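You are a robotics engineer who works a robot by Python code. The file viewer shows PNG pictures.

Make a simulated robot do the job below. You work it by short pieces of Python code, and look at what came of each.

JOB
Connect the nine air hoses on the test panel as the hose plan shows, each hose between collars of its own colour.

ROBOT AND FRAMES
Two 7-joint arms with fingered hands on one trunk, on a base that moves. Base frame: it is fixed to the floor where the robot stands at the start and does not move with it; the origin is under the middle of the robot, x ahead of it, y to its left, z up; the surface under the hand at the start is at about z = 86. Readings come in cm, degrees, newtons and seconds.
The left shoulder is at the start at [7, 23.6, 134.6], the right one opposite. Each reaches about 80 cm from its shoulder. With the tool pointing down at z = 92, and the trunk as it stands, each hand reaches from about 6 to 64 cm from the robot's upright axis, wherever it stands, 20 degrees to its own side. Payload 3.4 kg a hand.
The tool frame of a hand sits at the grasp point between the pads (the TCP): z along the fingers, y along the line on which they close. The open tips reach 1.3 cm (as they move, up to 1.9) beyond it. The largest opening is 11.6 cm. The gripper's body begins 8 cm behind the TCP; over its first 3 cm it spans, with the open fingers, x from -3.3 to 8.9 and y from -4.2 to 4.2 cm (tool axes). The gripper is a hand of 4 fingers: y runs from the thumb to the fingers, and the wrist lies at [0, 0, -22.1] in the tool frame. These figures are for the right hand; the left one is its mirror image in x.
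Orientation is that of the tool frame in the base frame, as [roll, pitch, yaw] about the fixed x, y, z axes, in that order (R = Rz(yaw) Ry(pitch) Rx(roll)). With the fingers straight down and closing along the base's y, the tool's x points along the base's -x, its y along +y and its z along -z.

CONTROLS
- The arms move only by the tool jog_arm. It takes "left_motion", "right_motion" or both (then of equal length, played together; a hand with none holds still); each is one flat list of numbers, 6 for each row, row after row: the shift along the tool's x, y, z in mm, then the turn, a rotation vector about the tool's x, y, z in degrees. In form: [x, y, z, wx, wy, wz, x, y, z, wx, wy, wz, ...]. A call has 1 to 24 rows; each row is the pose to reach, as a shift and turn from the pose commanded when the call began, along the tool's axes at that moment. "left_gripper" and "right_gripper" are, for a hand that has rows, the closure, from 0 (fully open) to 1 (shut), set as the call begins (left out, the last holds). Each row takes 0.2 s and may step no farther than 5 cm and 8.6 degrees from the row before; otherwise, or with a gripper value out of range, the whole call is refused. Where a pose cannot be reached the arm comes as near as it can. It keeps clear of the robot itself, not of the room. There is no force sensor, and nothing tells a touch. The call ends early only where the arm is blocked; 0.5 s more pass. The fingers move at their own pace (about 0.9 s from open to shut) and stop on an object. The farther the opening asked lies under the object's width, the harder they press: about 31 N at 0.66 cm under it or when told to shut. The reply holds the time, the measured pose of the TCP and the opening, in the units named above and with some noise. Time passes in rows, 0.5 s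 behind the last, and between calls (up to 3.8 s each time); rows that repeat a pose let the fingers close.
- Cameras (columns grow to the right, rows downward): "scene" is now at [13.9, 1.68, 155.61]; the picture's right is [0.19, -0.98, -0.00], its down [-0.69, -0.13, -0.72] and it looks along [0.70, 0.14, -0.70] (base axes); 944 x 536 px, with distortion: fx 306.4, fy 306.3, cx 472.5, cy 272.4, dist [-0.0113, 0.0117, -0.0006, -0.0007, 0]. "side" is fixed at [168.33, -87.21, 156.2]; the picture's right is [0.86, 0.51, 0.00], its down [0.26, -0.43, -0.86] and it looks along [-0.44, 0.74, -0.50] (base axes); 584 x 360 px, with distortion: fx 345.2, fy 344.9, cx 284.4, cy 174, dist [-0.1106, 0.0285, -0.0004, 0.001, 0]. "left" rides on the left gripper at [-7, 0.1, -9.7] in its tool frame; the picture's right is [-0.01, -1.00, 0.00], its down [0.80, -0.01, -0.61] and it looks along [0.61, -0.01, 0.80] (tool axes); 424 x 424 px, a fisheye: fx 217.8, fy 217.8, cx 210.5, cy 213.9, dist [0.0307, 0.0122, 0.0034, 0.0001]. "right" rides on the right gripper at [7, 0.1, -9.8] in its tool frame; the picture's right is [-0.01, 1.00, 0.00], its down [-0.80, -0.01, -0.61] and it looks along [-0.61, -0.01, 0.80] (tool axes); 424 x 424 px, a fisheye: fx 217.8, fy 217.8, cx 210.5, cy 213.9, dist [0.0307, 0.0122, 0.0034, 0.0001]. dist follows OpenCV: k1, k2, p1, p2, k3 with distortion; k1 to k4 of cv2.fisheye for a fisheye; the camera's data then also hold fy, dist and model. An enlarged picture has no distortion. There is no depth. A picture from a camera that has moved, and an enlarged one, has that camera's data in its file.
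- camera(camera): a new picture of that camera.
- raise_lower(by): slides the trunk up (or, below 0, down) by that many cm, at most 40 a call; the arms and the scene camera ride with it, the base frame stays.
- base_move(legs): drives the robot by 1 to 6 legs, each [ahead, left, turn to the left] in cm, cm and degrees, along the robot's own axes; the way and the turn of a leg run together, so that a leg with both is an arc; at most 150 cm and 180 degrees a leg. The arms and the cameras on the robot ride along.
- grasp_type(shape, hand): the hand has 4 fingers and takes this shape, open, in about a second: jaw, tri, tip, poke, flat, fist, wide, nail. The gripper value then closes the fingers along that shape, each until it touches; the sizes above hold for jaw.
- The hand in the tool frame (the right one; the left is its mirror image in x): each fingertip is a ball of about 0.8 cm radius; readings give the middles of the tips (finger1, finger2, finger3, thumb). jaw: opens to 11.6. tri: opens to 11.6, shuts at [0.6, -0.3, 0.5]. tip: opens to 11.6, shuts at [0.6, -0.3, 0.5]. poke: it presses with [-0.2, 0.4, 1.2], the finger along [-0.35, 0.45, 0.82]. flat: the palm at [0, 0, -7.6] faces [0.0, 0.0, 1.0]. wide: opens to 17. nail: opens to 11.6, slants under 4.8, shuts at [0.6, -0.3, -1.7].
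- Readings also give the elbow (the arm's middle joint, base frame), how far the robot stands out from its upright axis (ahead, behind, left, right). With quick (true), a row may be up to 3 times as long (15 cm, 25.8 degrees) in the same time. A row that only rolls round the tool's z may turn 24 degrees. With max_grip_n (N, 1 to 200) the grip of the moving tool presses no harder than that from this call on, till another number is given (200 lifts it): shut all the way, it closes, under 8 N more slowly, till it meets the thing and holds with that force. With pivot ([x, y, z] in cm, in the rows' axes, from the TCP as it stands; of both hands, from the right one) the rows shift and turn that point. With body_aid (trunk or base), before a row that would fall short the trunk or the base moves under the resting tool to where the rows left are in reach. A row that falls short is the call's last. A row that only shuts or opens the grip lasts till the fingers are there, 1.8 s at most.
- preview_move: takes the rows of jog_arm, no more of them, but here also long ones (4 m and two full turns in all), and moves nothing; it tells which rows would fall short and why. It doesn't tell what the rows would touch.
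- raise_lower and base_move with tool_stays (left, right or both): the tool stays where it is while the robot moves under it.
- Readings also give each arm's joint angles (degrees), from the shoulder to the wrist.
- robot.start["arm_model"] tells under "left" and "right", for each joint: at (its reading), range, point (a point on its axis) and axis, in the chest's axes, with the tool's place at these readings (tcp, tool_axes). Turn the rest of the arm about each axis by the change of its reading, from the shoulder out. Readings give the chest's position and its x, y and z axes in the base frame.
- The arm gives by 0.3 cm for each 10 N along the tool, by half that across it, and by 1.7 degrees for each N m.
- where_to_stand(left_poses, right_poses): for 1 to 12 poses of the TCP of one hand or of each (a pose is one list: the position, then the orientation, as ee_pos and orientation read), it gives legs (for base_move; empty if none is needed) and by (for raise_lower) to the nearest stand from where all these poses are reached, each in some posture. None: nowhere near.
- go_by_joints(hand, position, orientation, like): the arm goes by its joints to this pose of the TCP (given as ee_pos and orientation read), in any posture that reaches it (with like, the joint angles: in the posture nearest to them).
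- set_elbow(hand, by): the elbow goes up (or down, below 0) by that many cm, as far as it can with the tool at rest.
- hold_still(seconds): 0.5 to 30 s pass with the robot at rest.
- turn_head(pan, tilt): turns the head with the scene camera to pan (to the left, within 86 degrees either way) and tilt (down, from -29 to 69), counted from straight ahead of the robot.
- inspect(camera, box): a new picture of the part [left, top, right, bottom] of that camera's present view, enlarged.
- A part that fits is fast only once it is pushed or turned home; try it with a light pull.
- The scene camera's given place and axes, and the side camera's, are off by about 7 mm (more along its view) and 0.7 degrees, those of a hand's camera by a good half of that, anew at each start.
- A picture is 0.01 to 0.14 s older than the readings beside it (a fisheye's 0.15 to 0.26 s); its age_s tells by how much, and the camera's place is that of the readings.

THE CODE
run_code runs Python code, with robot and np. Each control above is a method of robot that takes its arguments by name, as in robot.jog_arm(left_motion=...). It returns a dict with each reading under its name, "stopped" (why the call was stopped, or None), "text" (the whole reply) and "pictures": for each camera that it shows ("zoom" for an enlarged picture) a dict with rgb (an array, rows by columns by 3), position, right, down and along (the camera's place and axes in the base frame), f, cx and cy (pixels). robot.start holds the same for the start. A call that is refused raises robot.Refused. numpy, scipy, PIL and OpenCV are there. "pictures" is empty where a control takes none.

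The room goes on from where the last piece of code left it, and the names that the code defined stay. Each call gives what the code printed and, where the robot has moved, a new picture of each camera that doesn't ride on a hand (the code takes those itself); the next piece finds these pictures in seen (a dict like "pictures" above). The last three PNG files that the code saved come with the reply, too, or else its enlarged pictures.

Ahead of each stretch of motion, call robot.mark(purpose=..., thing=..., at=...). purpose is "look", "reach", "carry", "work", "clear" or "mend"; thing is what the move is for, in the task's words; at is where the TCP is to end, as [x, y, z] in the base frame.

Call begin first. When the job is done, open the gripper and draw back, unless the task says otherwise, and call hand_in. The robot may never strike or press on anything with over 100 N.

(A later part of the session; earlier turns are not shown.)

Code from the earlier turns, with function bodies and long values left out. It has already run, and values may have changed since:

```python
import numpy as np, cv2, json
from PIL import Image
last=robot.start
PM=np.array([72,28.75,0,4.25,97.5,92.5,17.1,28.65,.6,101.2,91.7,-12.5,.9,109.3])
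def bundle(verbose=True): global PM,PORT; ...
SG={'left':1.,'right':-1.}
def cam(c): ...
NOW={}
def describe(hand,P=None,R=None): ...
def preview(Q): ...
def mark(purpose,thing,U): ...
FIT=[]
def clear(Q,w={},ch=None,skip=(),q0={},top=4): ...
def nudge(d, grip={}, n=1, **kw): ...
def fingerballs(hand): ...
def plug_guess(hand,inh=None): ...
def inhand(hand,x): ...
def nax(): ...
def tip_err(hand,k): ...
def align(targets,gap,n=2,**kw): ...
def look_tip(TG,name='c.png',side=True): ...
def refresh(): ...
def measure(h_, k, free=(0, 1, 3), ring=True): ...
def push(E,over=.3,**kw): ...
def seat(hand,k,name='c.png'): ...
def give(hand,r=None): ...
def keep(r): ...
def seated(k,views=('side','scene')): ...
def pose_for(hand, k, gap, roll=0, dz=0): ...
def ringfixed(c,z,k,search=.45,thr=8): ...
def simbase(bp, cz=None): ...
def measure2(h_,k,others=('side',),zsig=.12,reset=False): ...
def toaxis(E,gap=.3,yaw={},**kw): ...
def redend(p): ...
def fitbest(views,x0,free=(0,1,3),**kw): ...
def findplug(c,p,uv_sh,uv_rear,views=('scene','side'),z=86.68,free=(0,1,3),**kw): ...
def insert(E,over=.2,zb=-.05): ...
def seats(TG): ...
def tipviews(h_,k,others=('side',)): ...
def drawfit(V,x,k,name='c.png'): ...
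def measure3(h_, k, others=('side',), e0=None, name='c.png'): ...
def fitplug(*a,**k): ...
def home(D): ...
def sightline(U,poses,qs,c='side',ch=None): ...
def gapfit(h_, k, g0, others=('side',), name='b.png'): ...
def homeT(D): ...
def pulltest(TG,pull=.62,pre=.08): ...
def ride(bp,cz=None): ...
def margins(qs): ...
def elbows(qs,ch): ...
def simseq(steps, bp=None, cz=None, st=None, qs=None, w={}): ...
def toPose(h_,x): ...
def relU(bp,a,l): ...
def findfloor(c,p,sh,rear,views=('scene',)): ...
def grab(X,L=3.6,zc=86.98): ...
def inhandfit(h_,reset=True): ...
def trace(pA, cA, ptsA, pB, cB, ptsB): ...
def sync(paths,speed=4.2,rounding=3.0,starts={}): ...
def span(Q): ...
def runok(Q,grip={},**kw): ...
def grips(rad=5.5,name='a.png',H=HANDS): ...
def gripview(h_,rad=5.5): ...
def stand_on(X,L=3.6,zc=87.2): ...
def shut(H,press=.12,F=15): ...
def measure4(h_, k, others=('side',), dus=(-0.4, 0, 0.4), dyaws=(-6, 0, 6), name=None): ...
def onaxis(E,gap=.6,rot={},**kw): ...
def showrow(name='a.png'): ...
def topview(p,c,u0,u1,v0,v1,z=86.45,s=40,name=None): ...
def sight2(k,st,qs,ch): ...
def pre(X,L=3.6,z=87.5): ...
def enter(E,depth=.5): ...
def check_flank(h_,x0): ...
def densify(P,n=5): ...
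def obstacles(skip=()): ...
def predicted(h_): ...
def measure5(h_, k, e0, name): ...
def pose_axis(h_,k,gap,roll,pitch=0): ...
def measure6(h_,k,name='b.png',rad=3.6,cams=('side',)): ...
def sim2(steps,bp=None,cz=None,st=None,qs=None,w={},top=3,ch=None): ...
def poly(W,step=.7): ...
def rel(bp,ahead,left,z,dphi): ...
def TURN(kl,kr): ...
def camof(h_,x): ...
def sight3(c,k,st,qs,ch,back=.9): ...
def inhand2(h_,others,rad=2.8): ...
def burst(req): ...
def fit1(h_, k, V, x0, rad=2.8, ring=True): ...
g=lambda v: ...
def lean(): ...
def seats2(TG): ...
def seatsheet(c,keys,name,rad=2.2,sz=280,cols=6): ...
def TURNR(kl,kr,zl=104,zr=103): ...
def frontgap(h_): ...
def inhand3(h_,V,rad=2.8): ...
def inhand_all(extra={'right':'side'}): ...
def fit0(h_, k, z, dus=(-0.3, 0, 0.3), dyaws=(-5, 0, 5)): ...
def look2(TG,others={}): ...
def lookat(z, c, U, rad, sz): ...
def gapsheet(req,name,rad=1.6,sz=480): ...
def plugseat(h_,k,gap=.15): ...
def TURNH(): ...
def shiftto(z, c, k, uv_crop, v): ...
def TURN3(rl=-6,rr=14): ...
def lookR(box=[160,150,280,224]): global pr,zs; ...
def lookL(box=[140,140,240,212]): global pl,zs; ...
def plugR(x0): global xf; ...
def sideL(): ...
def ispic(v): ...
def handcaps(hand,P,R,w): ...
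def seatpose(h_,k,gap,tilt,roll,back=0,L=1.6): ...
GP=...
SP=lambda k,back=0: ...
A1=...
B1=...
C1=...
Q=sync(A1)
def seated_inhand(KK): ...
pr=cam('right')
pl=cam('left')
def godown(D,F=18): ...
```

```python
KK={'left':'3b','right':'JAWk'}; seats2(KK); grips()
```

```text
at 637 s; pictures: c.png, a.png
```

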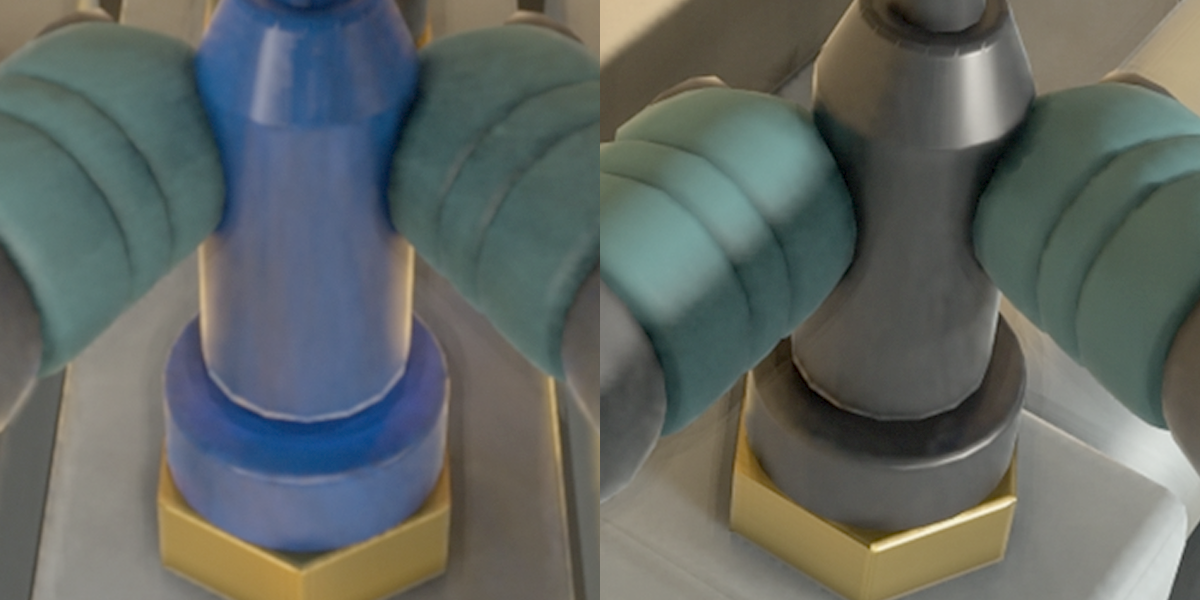

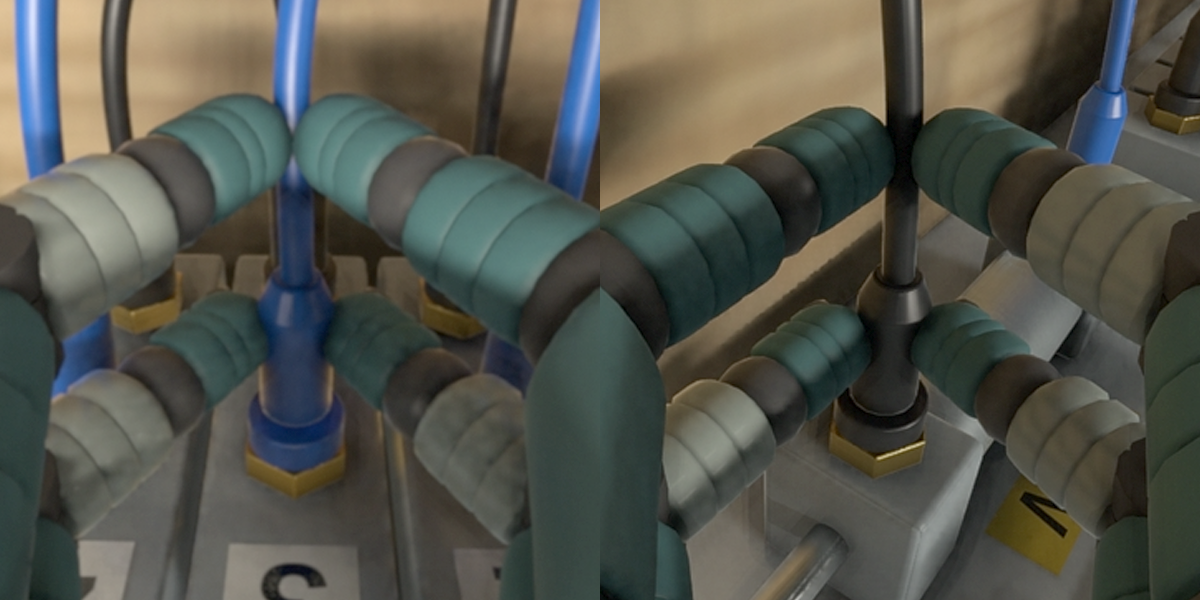

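```python
D={'left':nax()*1.06,'right':nax()*.95}
mark('work','plugs at valve 3 blue and JAW black, press home',NOW['left'][0]+D['left'])
homeT(D); print(lean())
```

```text
left moved [0.06 0.26 0.02] asked [-0.    1.06  0.  ] [[-1.91, 0.77, 0.61], [1.91, 1.14, 0.38], [1.89, -1.35, 0.43], [-1.82, -0.78, 0.58]] 0.0
right moved [ 0.03  0.24 -0.03] asked [-0.    0.95  0.  ] [[1.9, 1.09, 0.5], [-1.91, 1.05, 0.38], [-1.92, -1.16, 0.32], [1.92, -0.77, 0.7]] 0.13
chest [-0.15 -0.62  0.09]
5.6
at 638 s; pictures: scene, side
```

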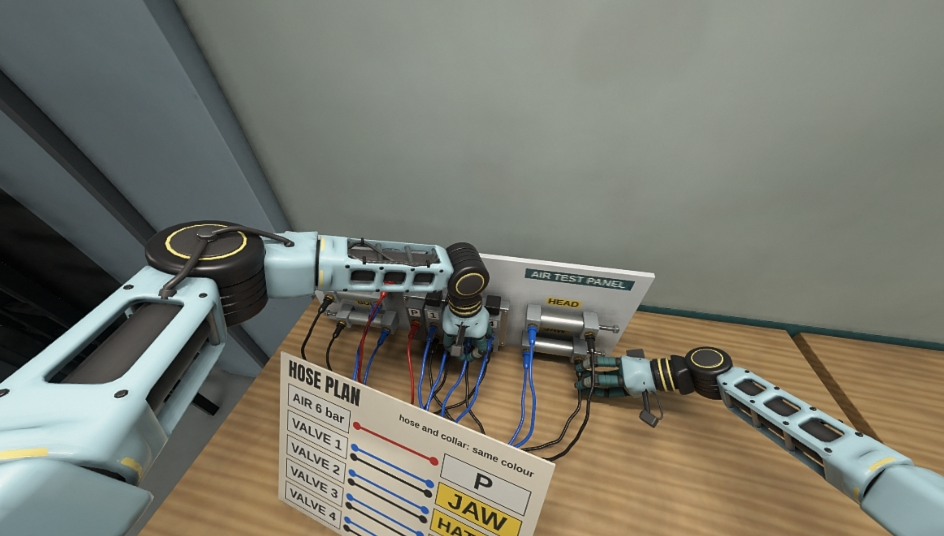

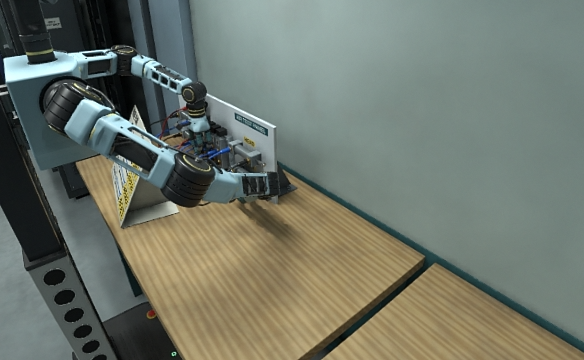

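```python
seats2(KK)
```

```text
at 638 s; pictures: c.png
```

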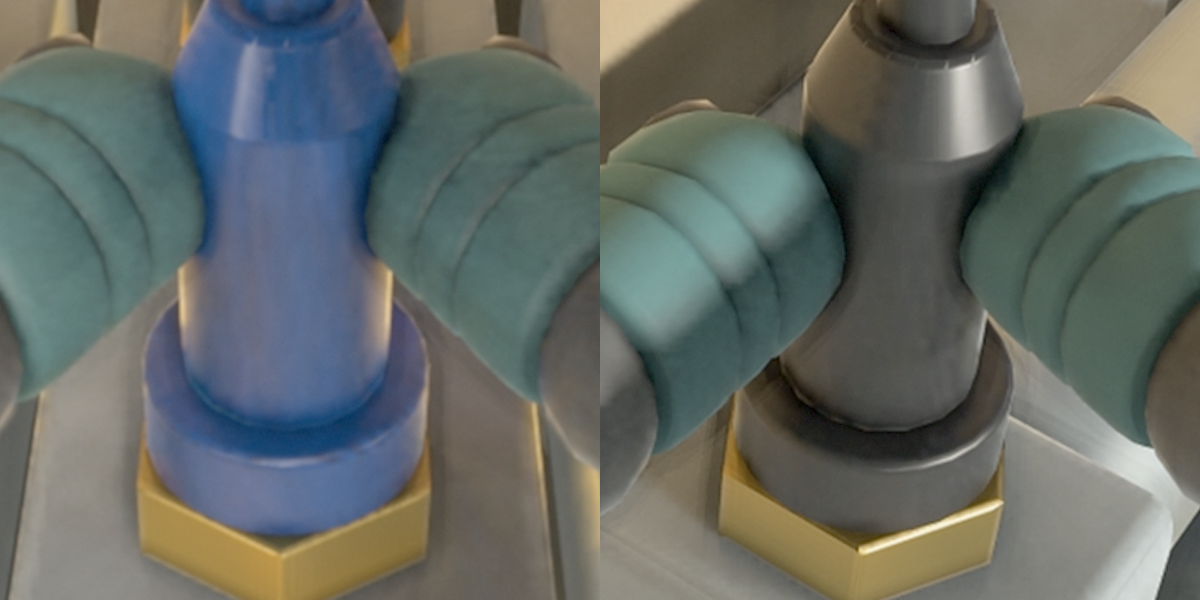

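```python
mark('work','plugs at valve 3 blue and JAW black, light pull',NOW['left'][0]-nax()*.1)
nudge({h_:-nax()*1.12 for h_ in KK},n=2); print(lean()); seats2(KK)
```

```text
-0.8999999999999999
at 639 s; pictures: scene, side, c.png
```

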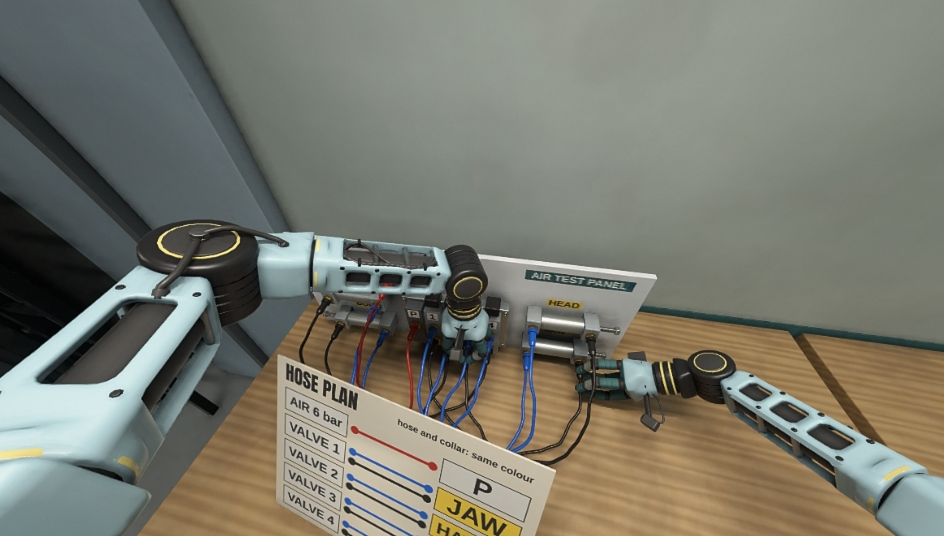

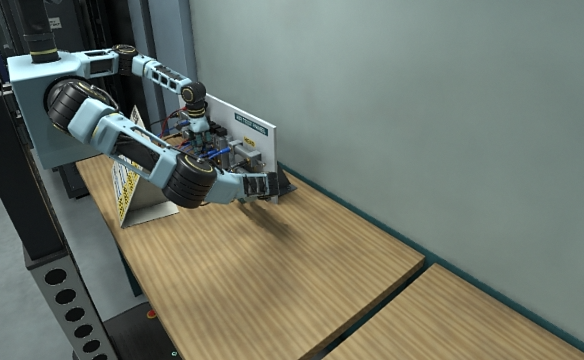

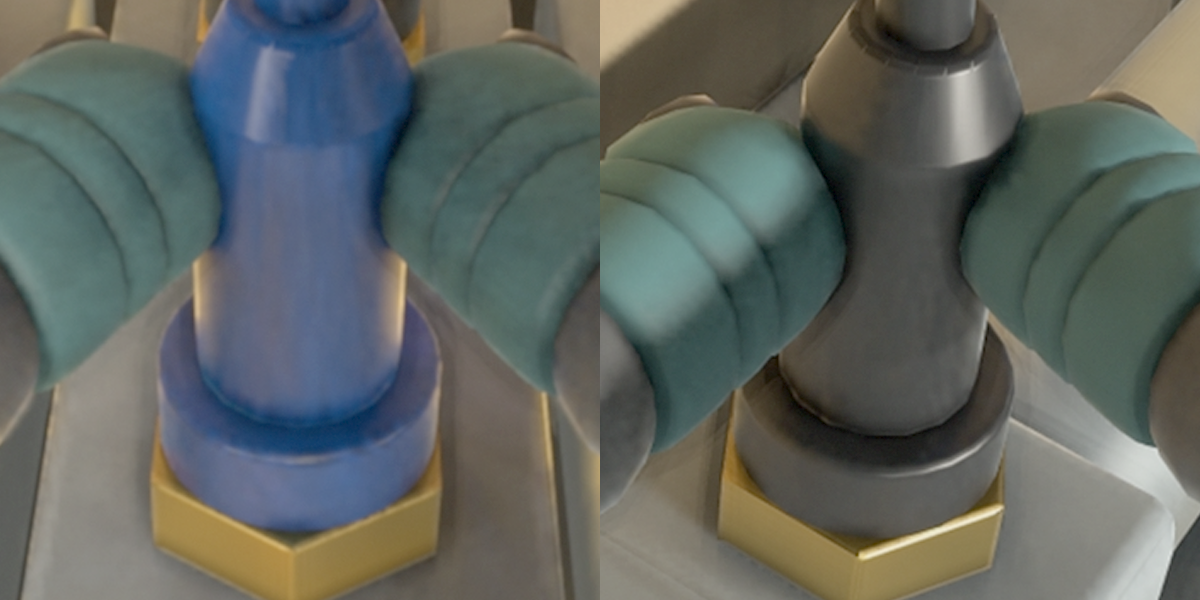

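```python
mark('clear','plugs at valve 3 blue and JAW black, let go',SP('3b',3))
nudge({h_:[nax()*.15]*2 for h_ in KK},grip={'left':.84,'right':.76}); print(last['left_width'],last['right_width'],lean())
xl=describe('left'); xr=describe('right'); uL=-NOW['left'][1][:,2]; uR=-NOW['right'][1][:,2]
W={'left':[list(np.r_[xl[:3]+uL*3.2,xl[3:]])]+B1['left'],'right':[list(np.r_[xr[:3]+uR*4,xr[3:]])]+B1['right']}
Q=sync(W,speed=3.4,rounding=1.2); clear(Q,{'left':1.9,'right':2.8},top=6); print(preview(Q)[:40]); print(Q['left'][:4],Q['right'][:4])
```

```text
2.07 2.94 0.20000000000000018
left/palm/red 0.3@10; left/tip/3b 0.5@0; left/tip/2b 0.9@0; left/link/red 0.9@10; left/tip/4b 0.9@0; right/tip/JAWk 1.0@0; left/cam/sign 5.0@8; left/flange/sign 8.5@10; both// 18.3@0 | n 11
every row is in reach
left fingertips at
[[ 76.63  24.01  99.37  90.32  -0.04  -1.01]
 [ 76.49  23.97 101.31  90.3    0.17  -0.96]
 [ 75.14  23.45 102.64  90.14   2.78  -0.44]
 [ 73.5   23.02 103.46  90.     5.59  -0.  ]] [[102.46  24.6   92.88  90.23   7.93  57.76]
 [104.59  24.38  94.26  90.22   7.93  57.43]
 [106.85  23.62  96.38  90.1    7.97  53.42]
 [108.39  23.04  98.53  90.     7.8   48.27]]
at 640 s; pictures: scene, side
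```

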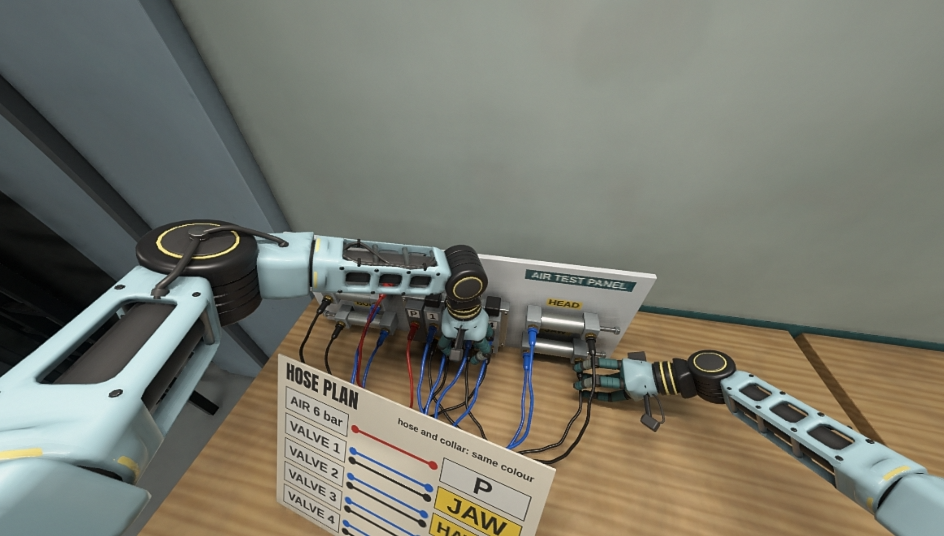

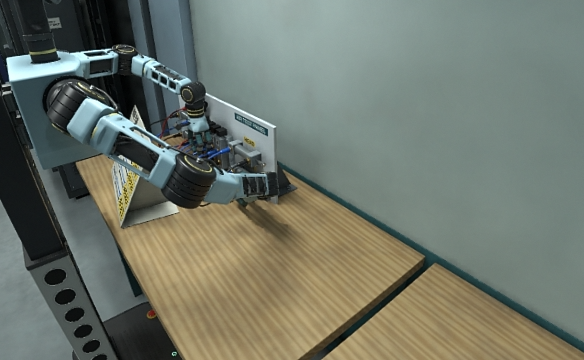

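```python
mark('mend','plugs at P and HEAD black, reach to press them home',SP('P',2.8))
r=runok(Q)
```

```text
{"left joints allow a turn about the tool's z of": [150.0, -200.0], "right joints allow a turn about the tool's z of": [210.0, -130.0]}
None
left [ 63.9   23.28 100.66  90.18  14.79   0.11] w 1.74 elb [ 40.87   0.88 132.46] q [93.8, 56.1, -113.9, 115.5, 68.2, -63.8, -23.6]
right [101.72  24.43 104.29  90.41   4.35  15.11] w 2.78 elb [129.23   1.21 128.47] q [76.3, 52.7, -85.3, 103.9, 87.0, -71.6, -41.5]
base [ 85.19 -23.57  89.8 ] chest z 132.7 t 643.2
[[-1.91, 1.66, 0.53], [1.85, 1.69, 0.49], [1.92, -1.72, 0.44], [-1.9, -1.74, 0.51]] [[1.93, 2.17, 0.41], [-1.89, 2.14, 0.53], [-1.88, -2.18, 0.57], [1.9, -2.27, 0.47]]
at 643 s; pictures: scene, side
```

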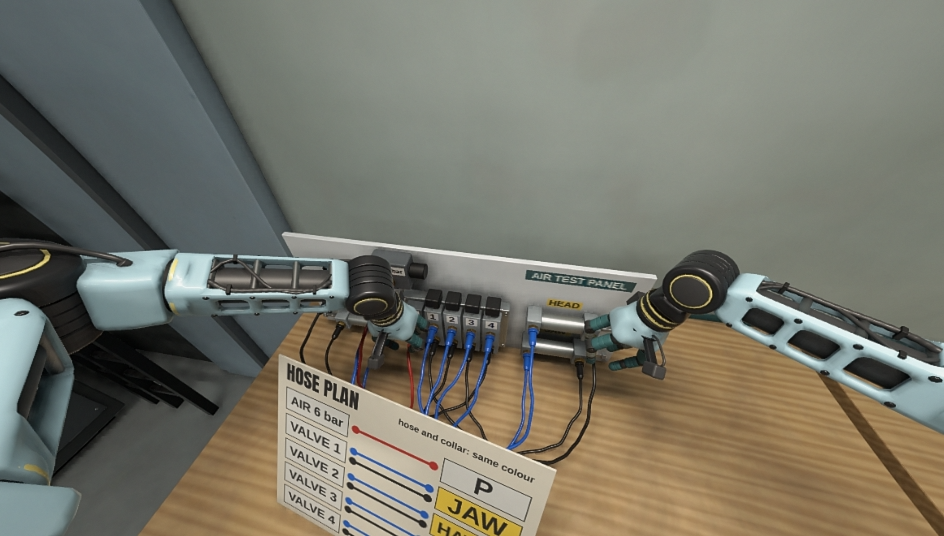

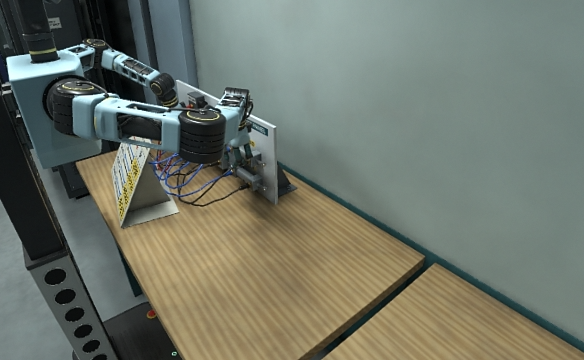

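```python
KK={'left':'P','right':'HEADk'}; GO=seated_inhand(KK)
pr=cam('right'); pl=cam('left'); Image.fromarray(np.hstack([cv2.resize(g(p),(800,800),interpolation=cv2.INTER_CUBIC) for p in (pl,pr)])).save('b.png')
gapsheet([('left','P'),('right','HEADk'),('left','3b'),('right','JAWk'),('left','BOLTk'),('left','HATCHb')],'c.png',rad=1.5,sz=450)
```

```text
left P fit-port [0.06 0.12 0.  ] [91.29  0.  ] 0.37 to go (tool) [0.08 0.2  3.02] ring None
right HEADk fit-port [0.08 0.02 0.  ] [92.78  0.  ] 0.41 to go (tool) [-0.26 -0.05  2.57] ring None
at 643 s; pictures: a.png, b.png, c.png
```

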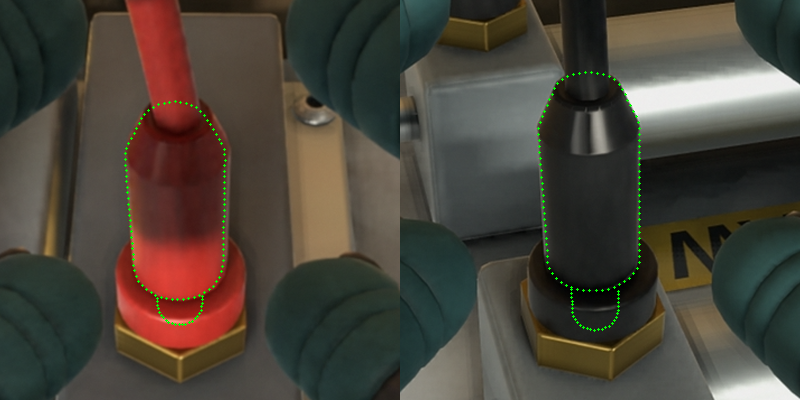

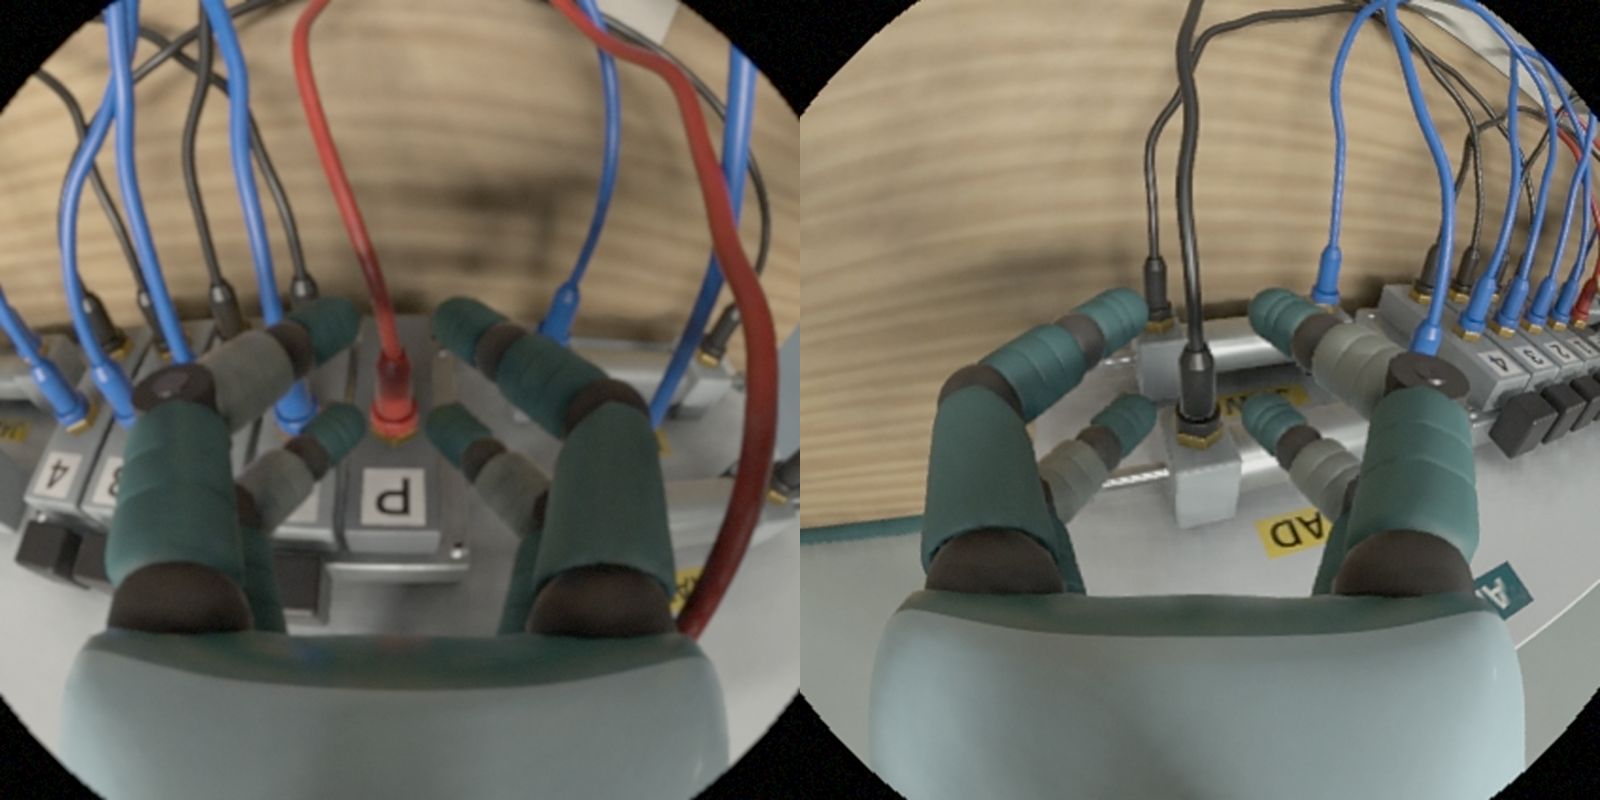

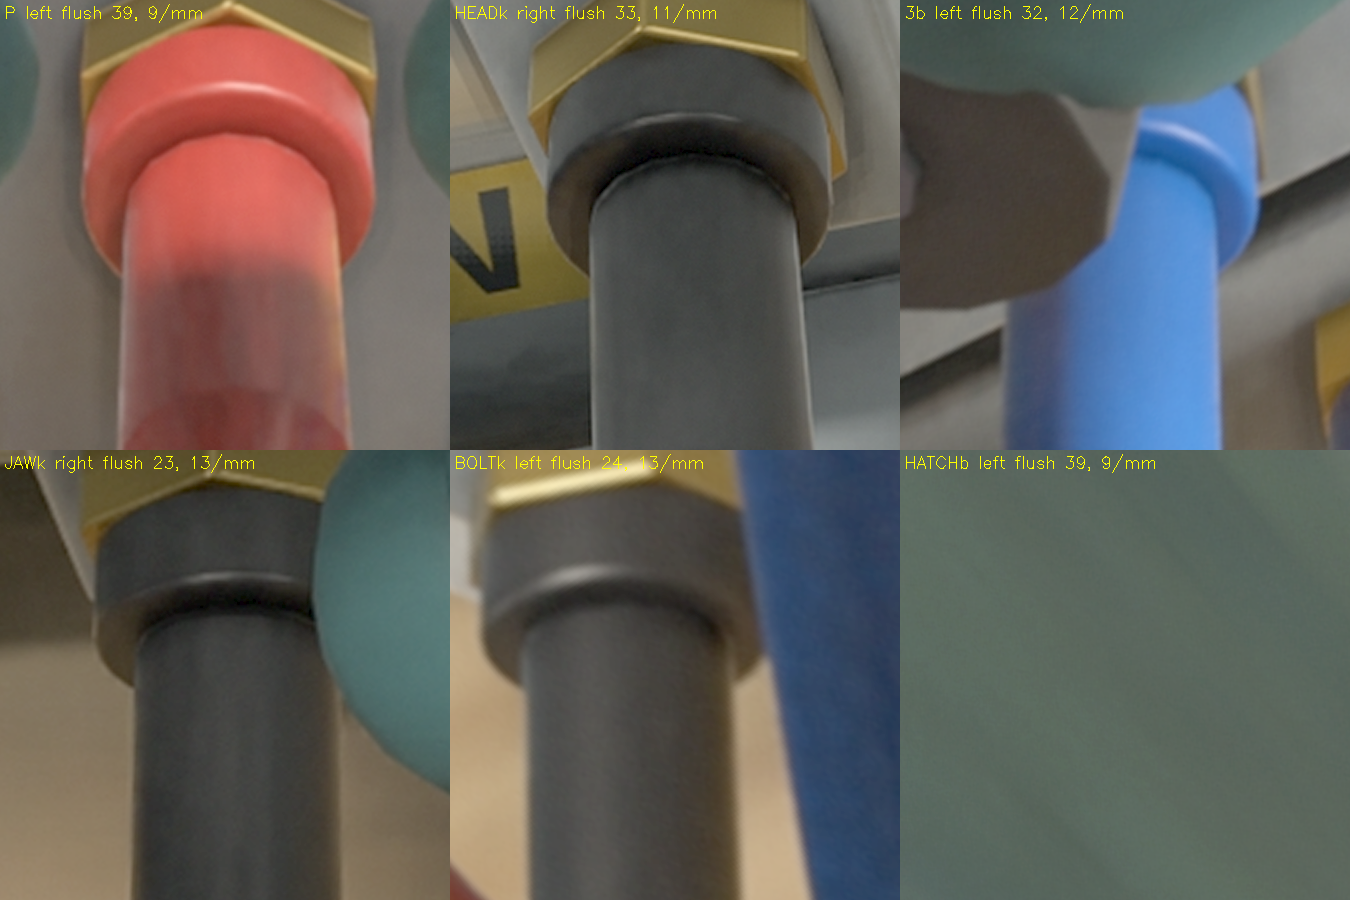

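```python
mark('mend','plugs at P and HEAD black, grip to press them home',SP('P'))
godown({'left':[0,.15,2.95],'right':[-.15,-.05,2.65]})
```

```text
left [63.94 23.98 97.78 90.17 14.78  0.07] [[-1.97, 0.83, 0.53], [1.95, 1.13, 0.39], [1.93, -1.17, 0.47], [-1.9, -0.26, 0.34]] 2.3
right [101.28  24.97 101.94  90.45   4.11  15.1 ] [[1.89, 1.0, 0.51], [-1.92, 1.42, 0.36], [-1.87, -0.93, 0.42], [1.84, -0.59, 0.6]] 2.35
0.2999999999999998
at 647 s; pictures: scene, side
```

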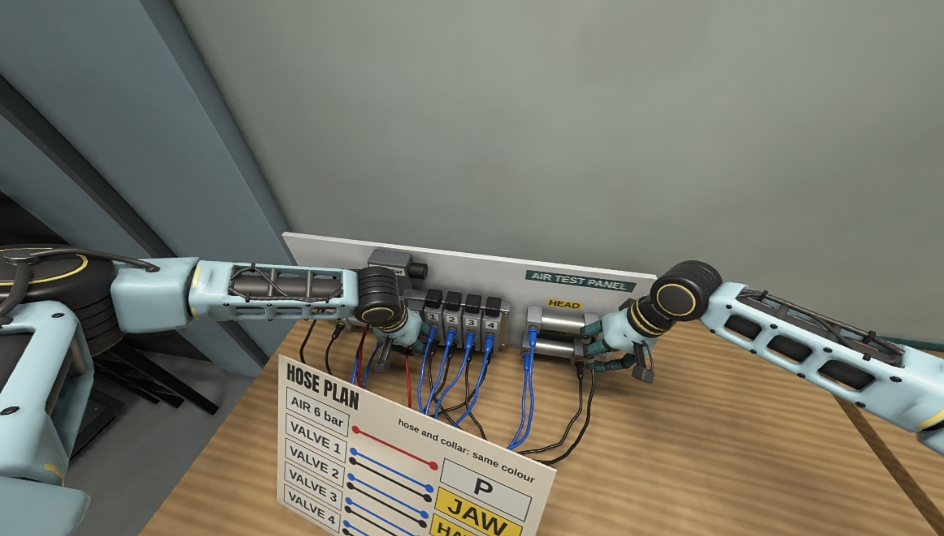

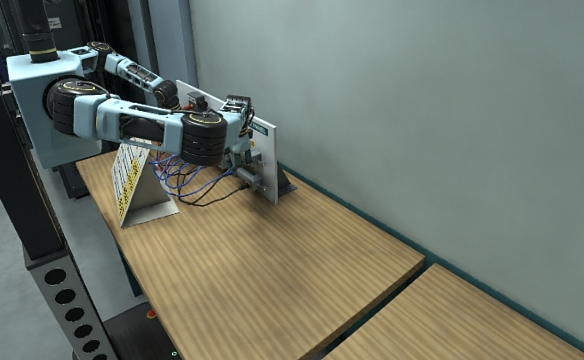

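```python
seats2(KK); grips()
```

```text
at 647 s; pictures: c.png, a.png
```

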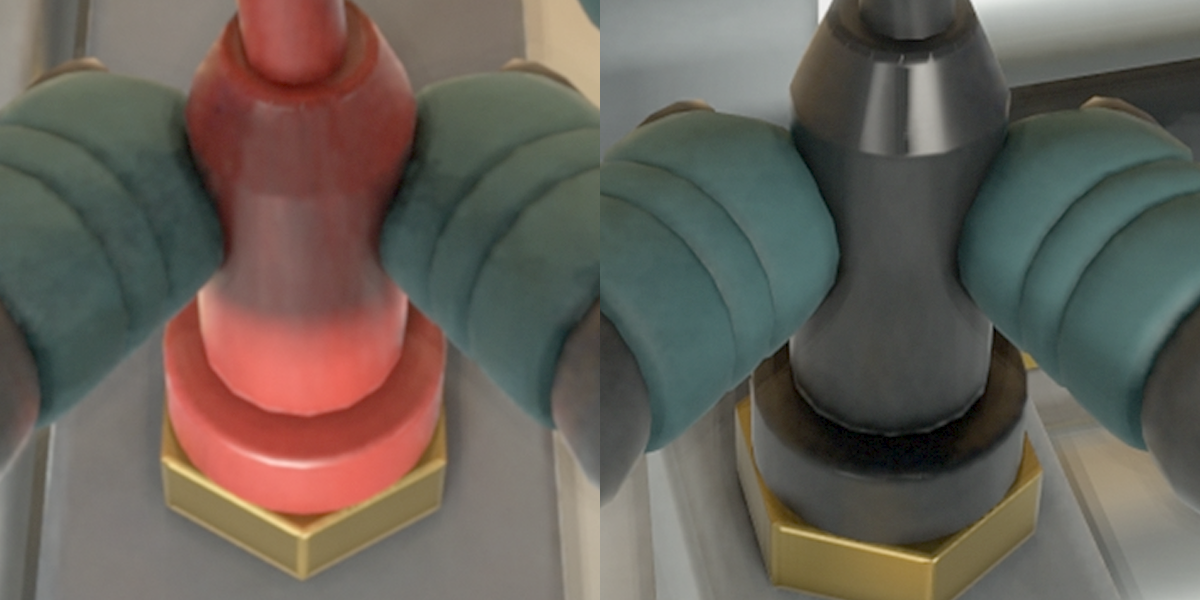

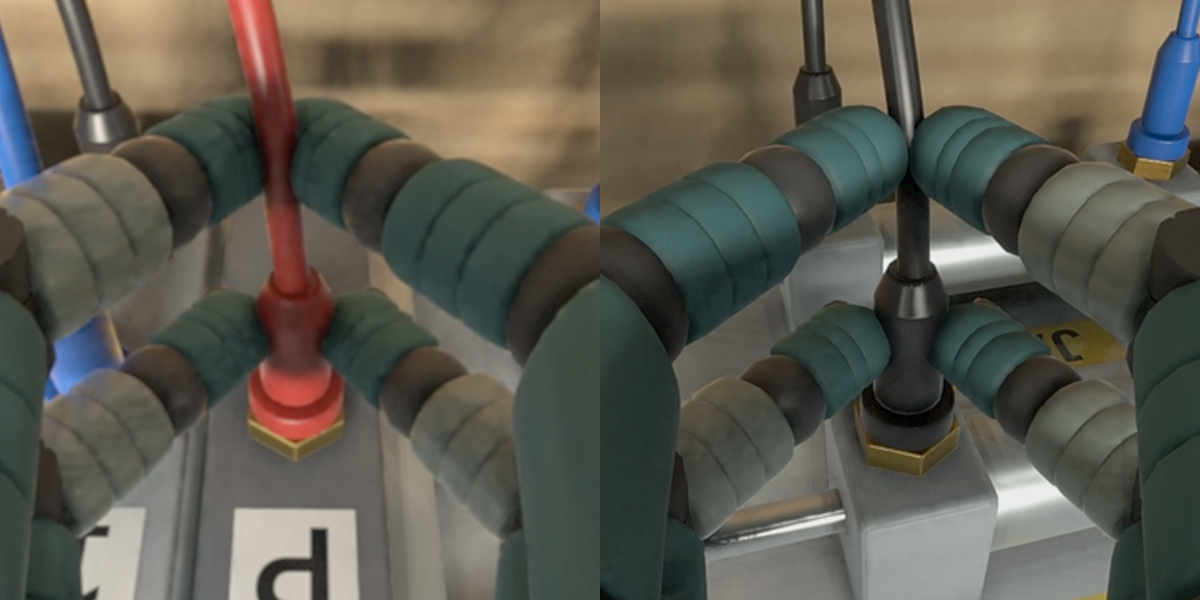

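```python
D={'left':nax()*.88,'right':nax()*.86}
mark('work','plugs at P and HEAD black, press home',NOW['left'][0]+D['left'])
homeT(D); print(lean())
```

```text
left moved [0.11 0.27 0.03] asked [-0.    0.88  0.  ] [[-1.97, 0.83, 0.53], [1.95, 1.13, 0.39], [1.93, -1.17, 0.47], [-1.9, -0.26, 0.34]] 0.02
right moved [0.01 0.06 0.06] asked [-0.    0.86  0.  ] [[1.89, 1.0, 0.51], [-1.92, 1.42, 0.36], [-1.87, -0.93, 0.42], [1.84, -0.59, 0.6]] 0.0
chest [-0.07 -0.76  0.01]
6.0
at 648 s; pictures: scene, side
```

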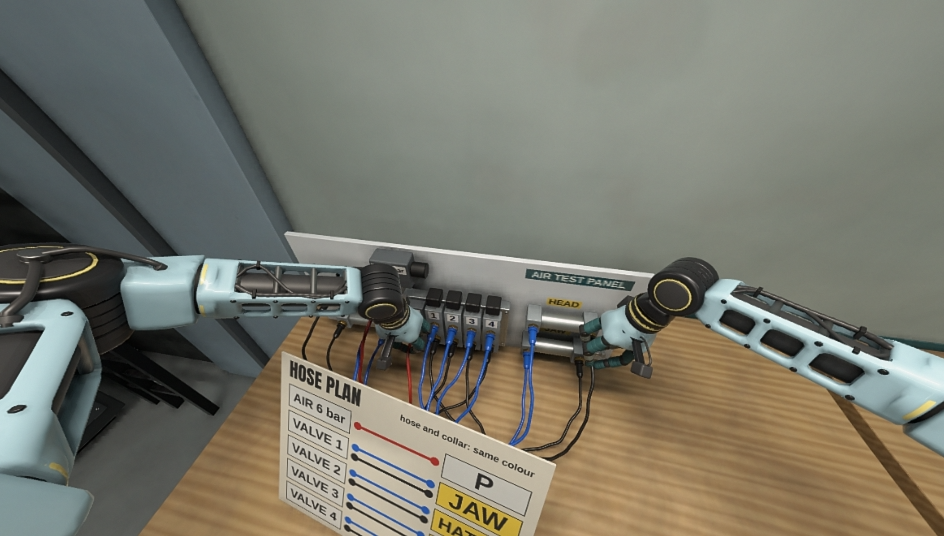

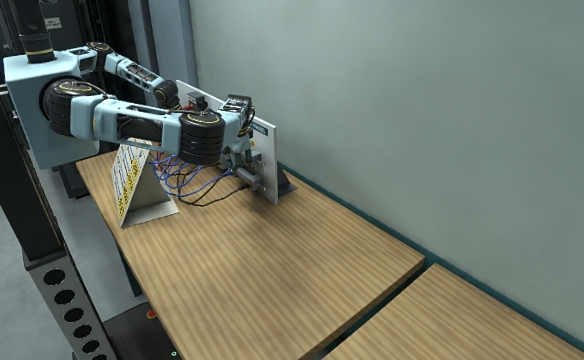

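```python
seats2(KK)
```

```text
at 648 s; pictures: c.png
```

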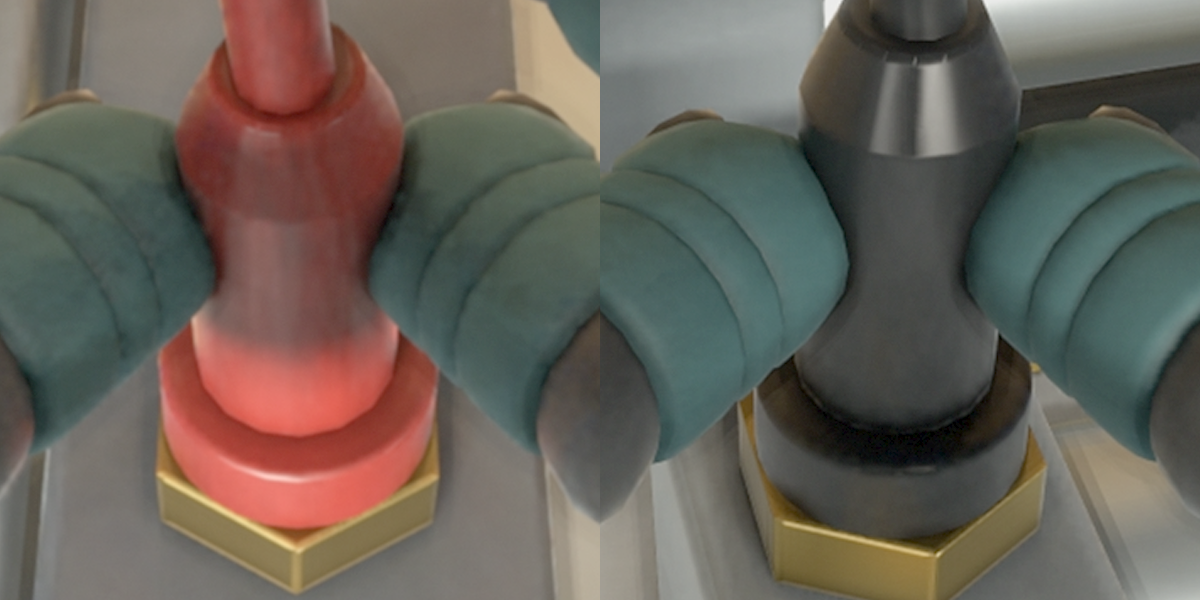

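```python
mark('clear','plugs at P and HEAD black, let go',SP('P',3))
nudge({h_:-nax()*.88 for h_ in KK},n=2); print(lean())
nudge({h_:[[0,0,0]]*2 for h_ in KK},grip={'left':.83,'right':.72}); print(last['left_width'],last['right_width'],lean())
xl=describe('left'); xr=describe('right'); uL=-NOW['left'][1][:,2]; uR=-NOW['right'][1][:,2]
W={'left':[list(np.r_[xl[:3]+uL*3.4,xl[3:]])]+C1['left'],'right':[list(np.r_[xr[:3]+uR*3.6,xr[3:]])]+C1['right']}
Q=sync(W,speed=3.4,rounding=1.2); clear(Q,{'left':2,'right':3.2},top=6); print(preview(Q)[:40]); print(Q['left'][:4],Q['right'][:4])
pr=cam('right'); pl=cam('left'); Image.fromarray(np.hstack([cv2.resize(g(p),(800,800),interpolation=cv2.INTER_CUBIC) for p in (pl,pr)])).save('b.png')
```

```text
1.0
2.09 3.31 0.20000000000000018
left/tip/P 0.6@0; left/palm/red 0.6@0; left/link/red 0.8@1; left/tip/1b 0.9@0; left/tip/red 1.1@0; right/tip/HEADk 1.1@0; left/cam/sign 4.9@2; left/fore/sign 7.9@0; both// 23.8@3 | n 9
every row is in reach
left fingertips at
[[ 64.07  23.74  99.02  90.16  14.8    0.14]
 [ 64.48  23.19 101.46  90.14  14.47   0.36]
 [ 66.61  23.05 103.99  90.04  12.73   1.52]
 [ 67.38  23.07 107.08  90.    10.53   1.51]] [[101.6   24.85 103.21  90.44   4.12  14.99]
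 [102.2   24.51 105.61  90.39   4.1   14.87]
 [102.42  23.44 107.33  90.11   4.03  14.26]
 [102.87  22.27 108.98  90.     3.51  13.51]]
at 650 s; pictures: scene, side, b.png
```

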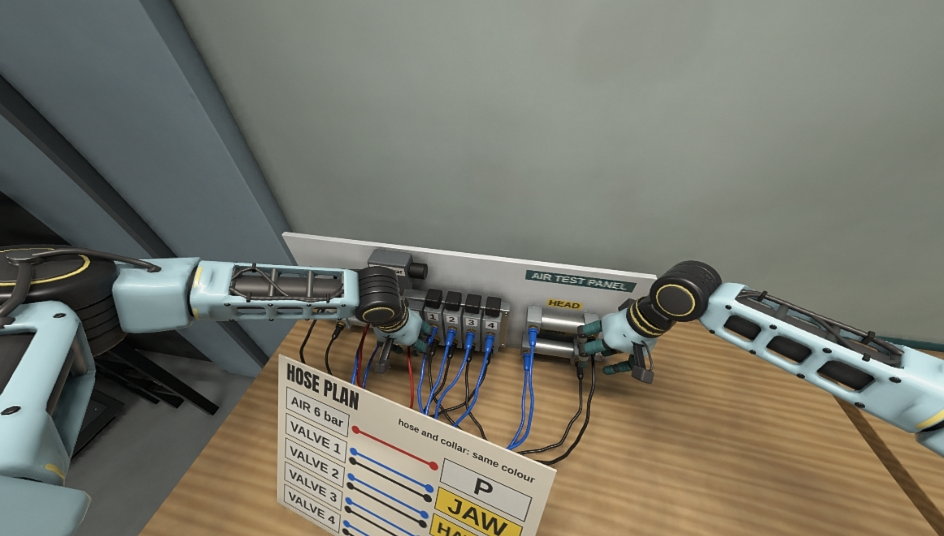

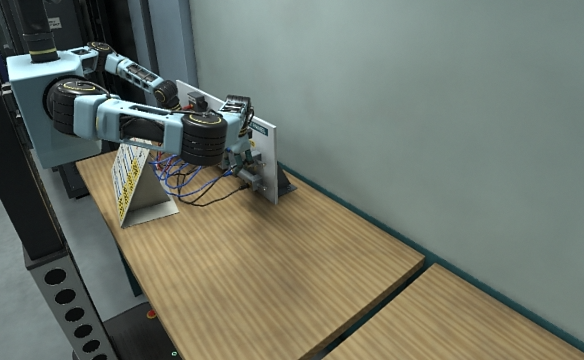

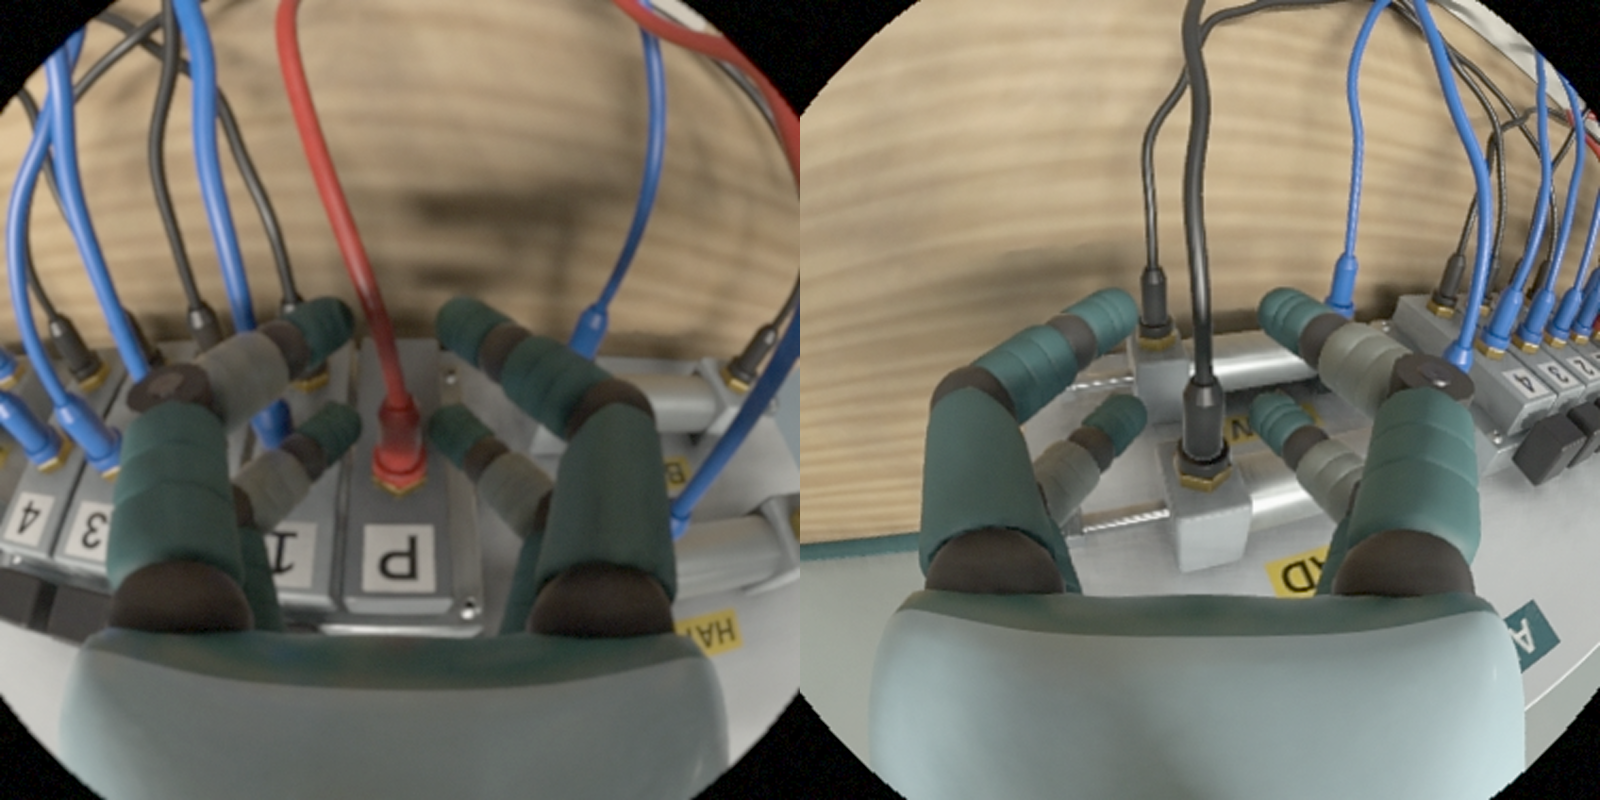

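```python
mark('mend','red plug at AIR, reach to press it home',SP('AIR',2.8))
r=runok(Q)
```

```text
{"left joints allow a turn about the tool's z of": [120.0, -210.0], "right joints allow a turn about the tool's z of": [210.0, -130.0]}
None
left [ 59.85  24.93 112.34  89.91   5.2    0.01] w 2.07 elb [ 39.78  -0.46 136.1 ] q [103.8, 59.0, -103.4, 106.0, 92.6, -82.9, -43.4]
right [105.98  16.96 114.79  89.81   0.29  12.  ] w 3.3 elb [132.88  -3.56 131.75] q [84.3, 66.1, -76.4, 120.2, 98.9, -88.4, -35.8]
base [ 85.19 -23.57  89.8 ] chest z 132.59 t 652.3
[[-1.84, 1.86, 0.44], [1.92, 1.81, 0.51], [1.92, -1.78, 0.56], [-1.91, -1.82, 0.3]] [[1.85, 2.58, 0.44], [-1.87, 2.34, 0.48], [-1.9, -2.54, 0.53], [1.9, -2.37, 0.55]]
at 652 s; pictures: scene, side
```

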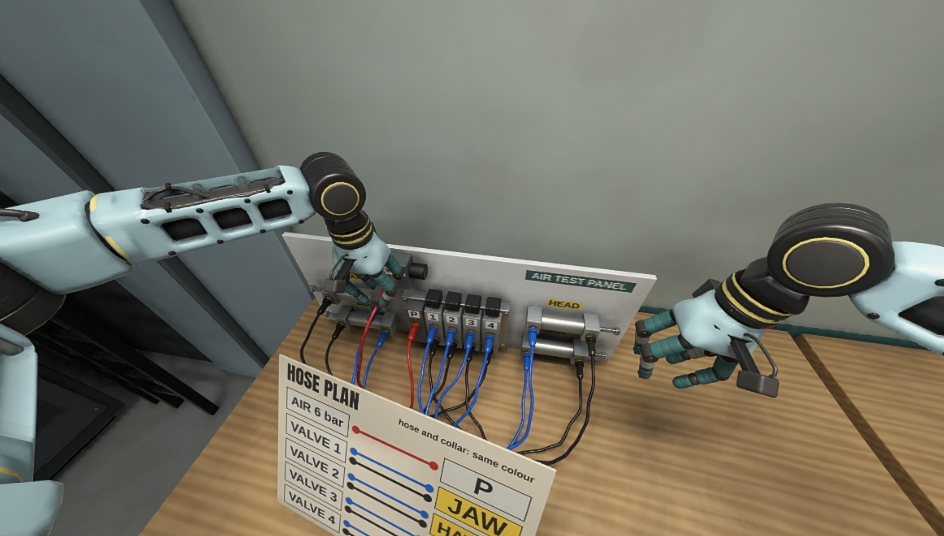

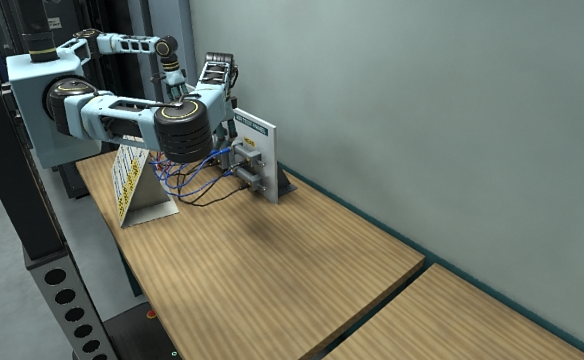

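```python
KK={'left':'AIR'}; GO=seated_inhand(KK)
gapsheet([('left','AIR'),('left','P'),('left','HATCHb'),('left','HATCHk'),('left','BOLTb'),('left','BOLTk'),('left','1k'),('right','4k'),('right','HEADk')],'c.png',rad=1.5,sz=420)
```

```text
left AIR fit-port [-0.06 -0.08  0.  ] [88.73  0.  ] 0.3 to go (tool) [-0.19  0.03  2.38] ring None
at 652 s; pictures: a.png, c.png
```

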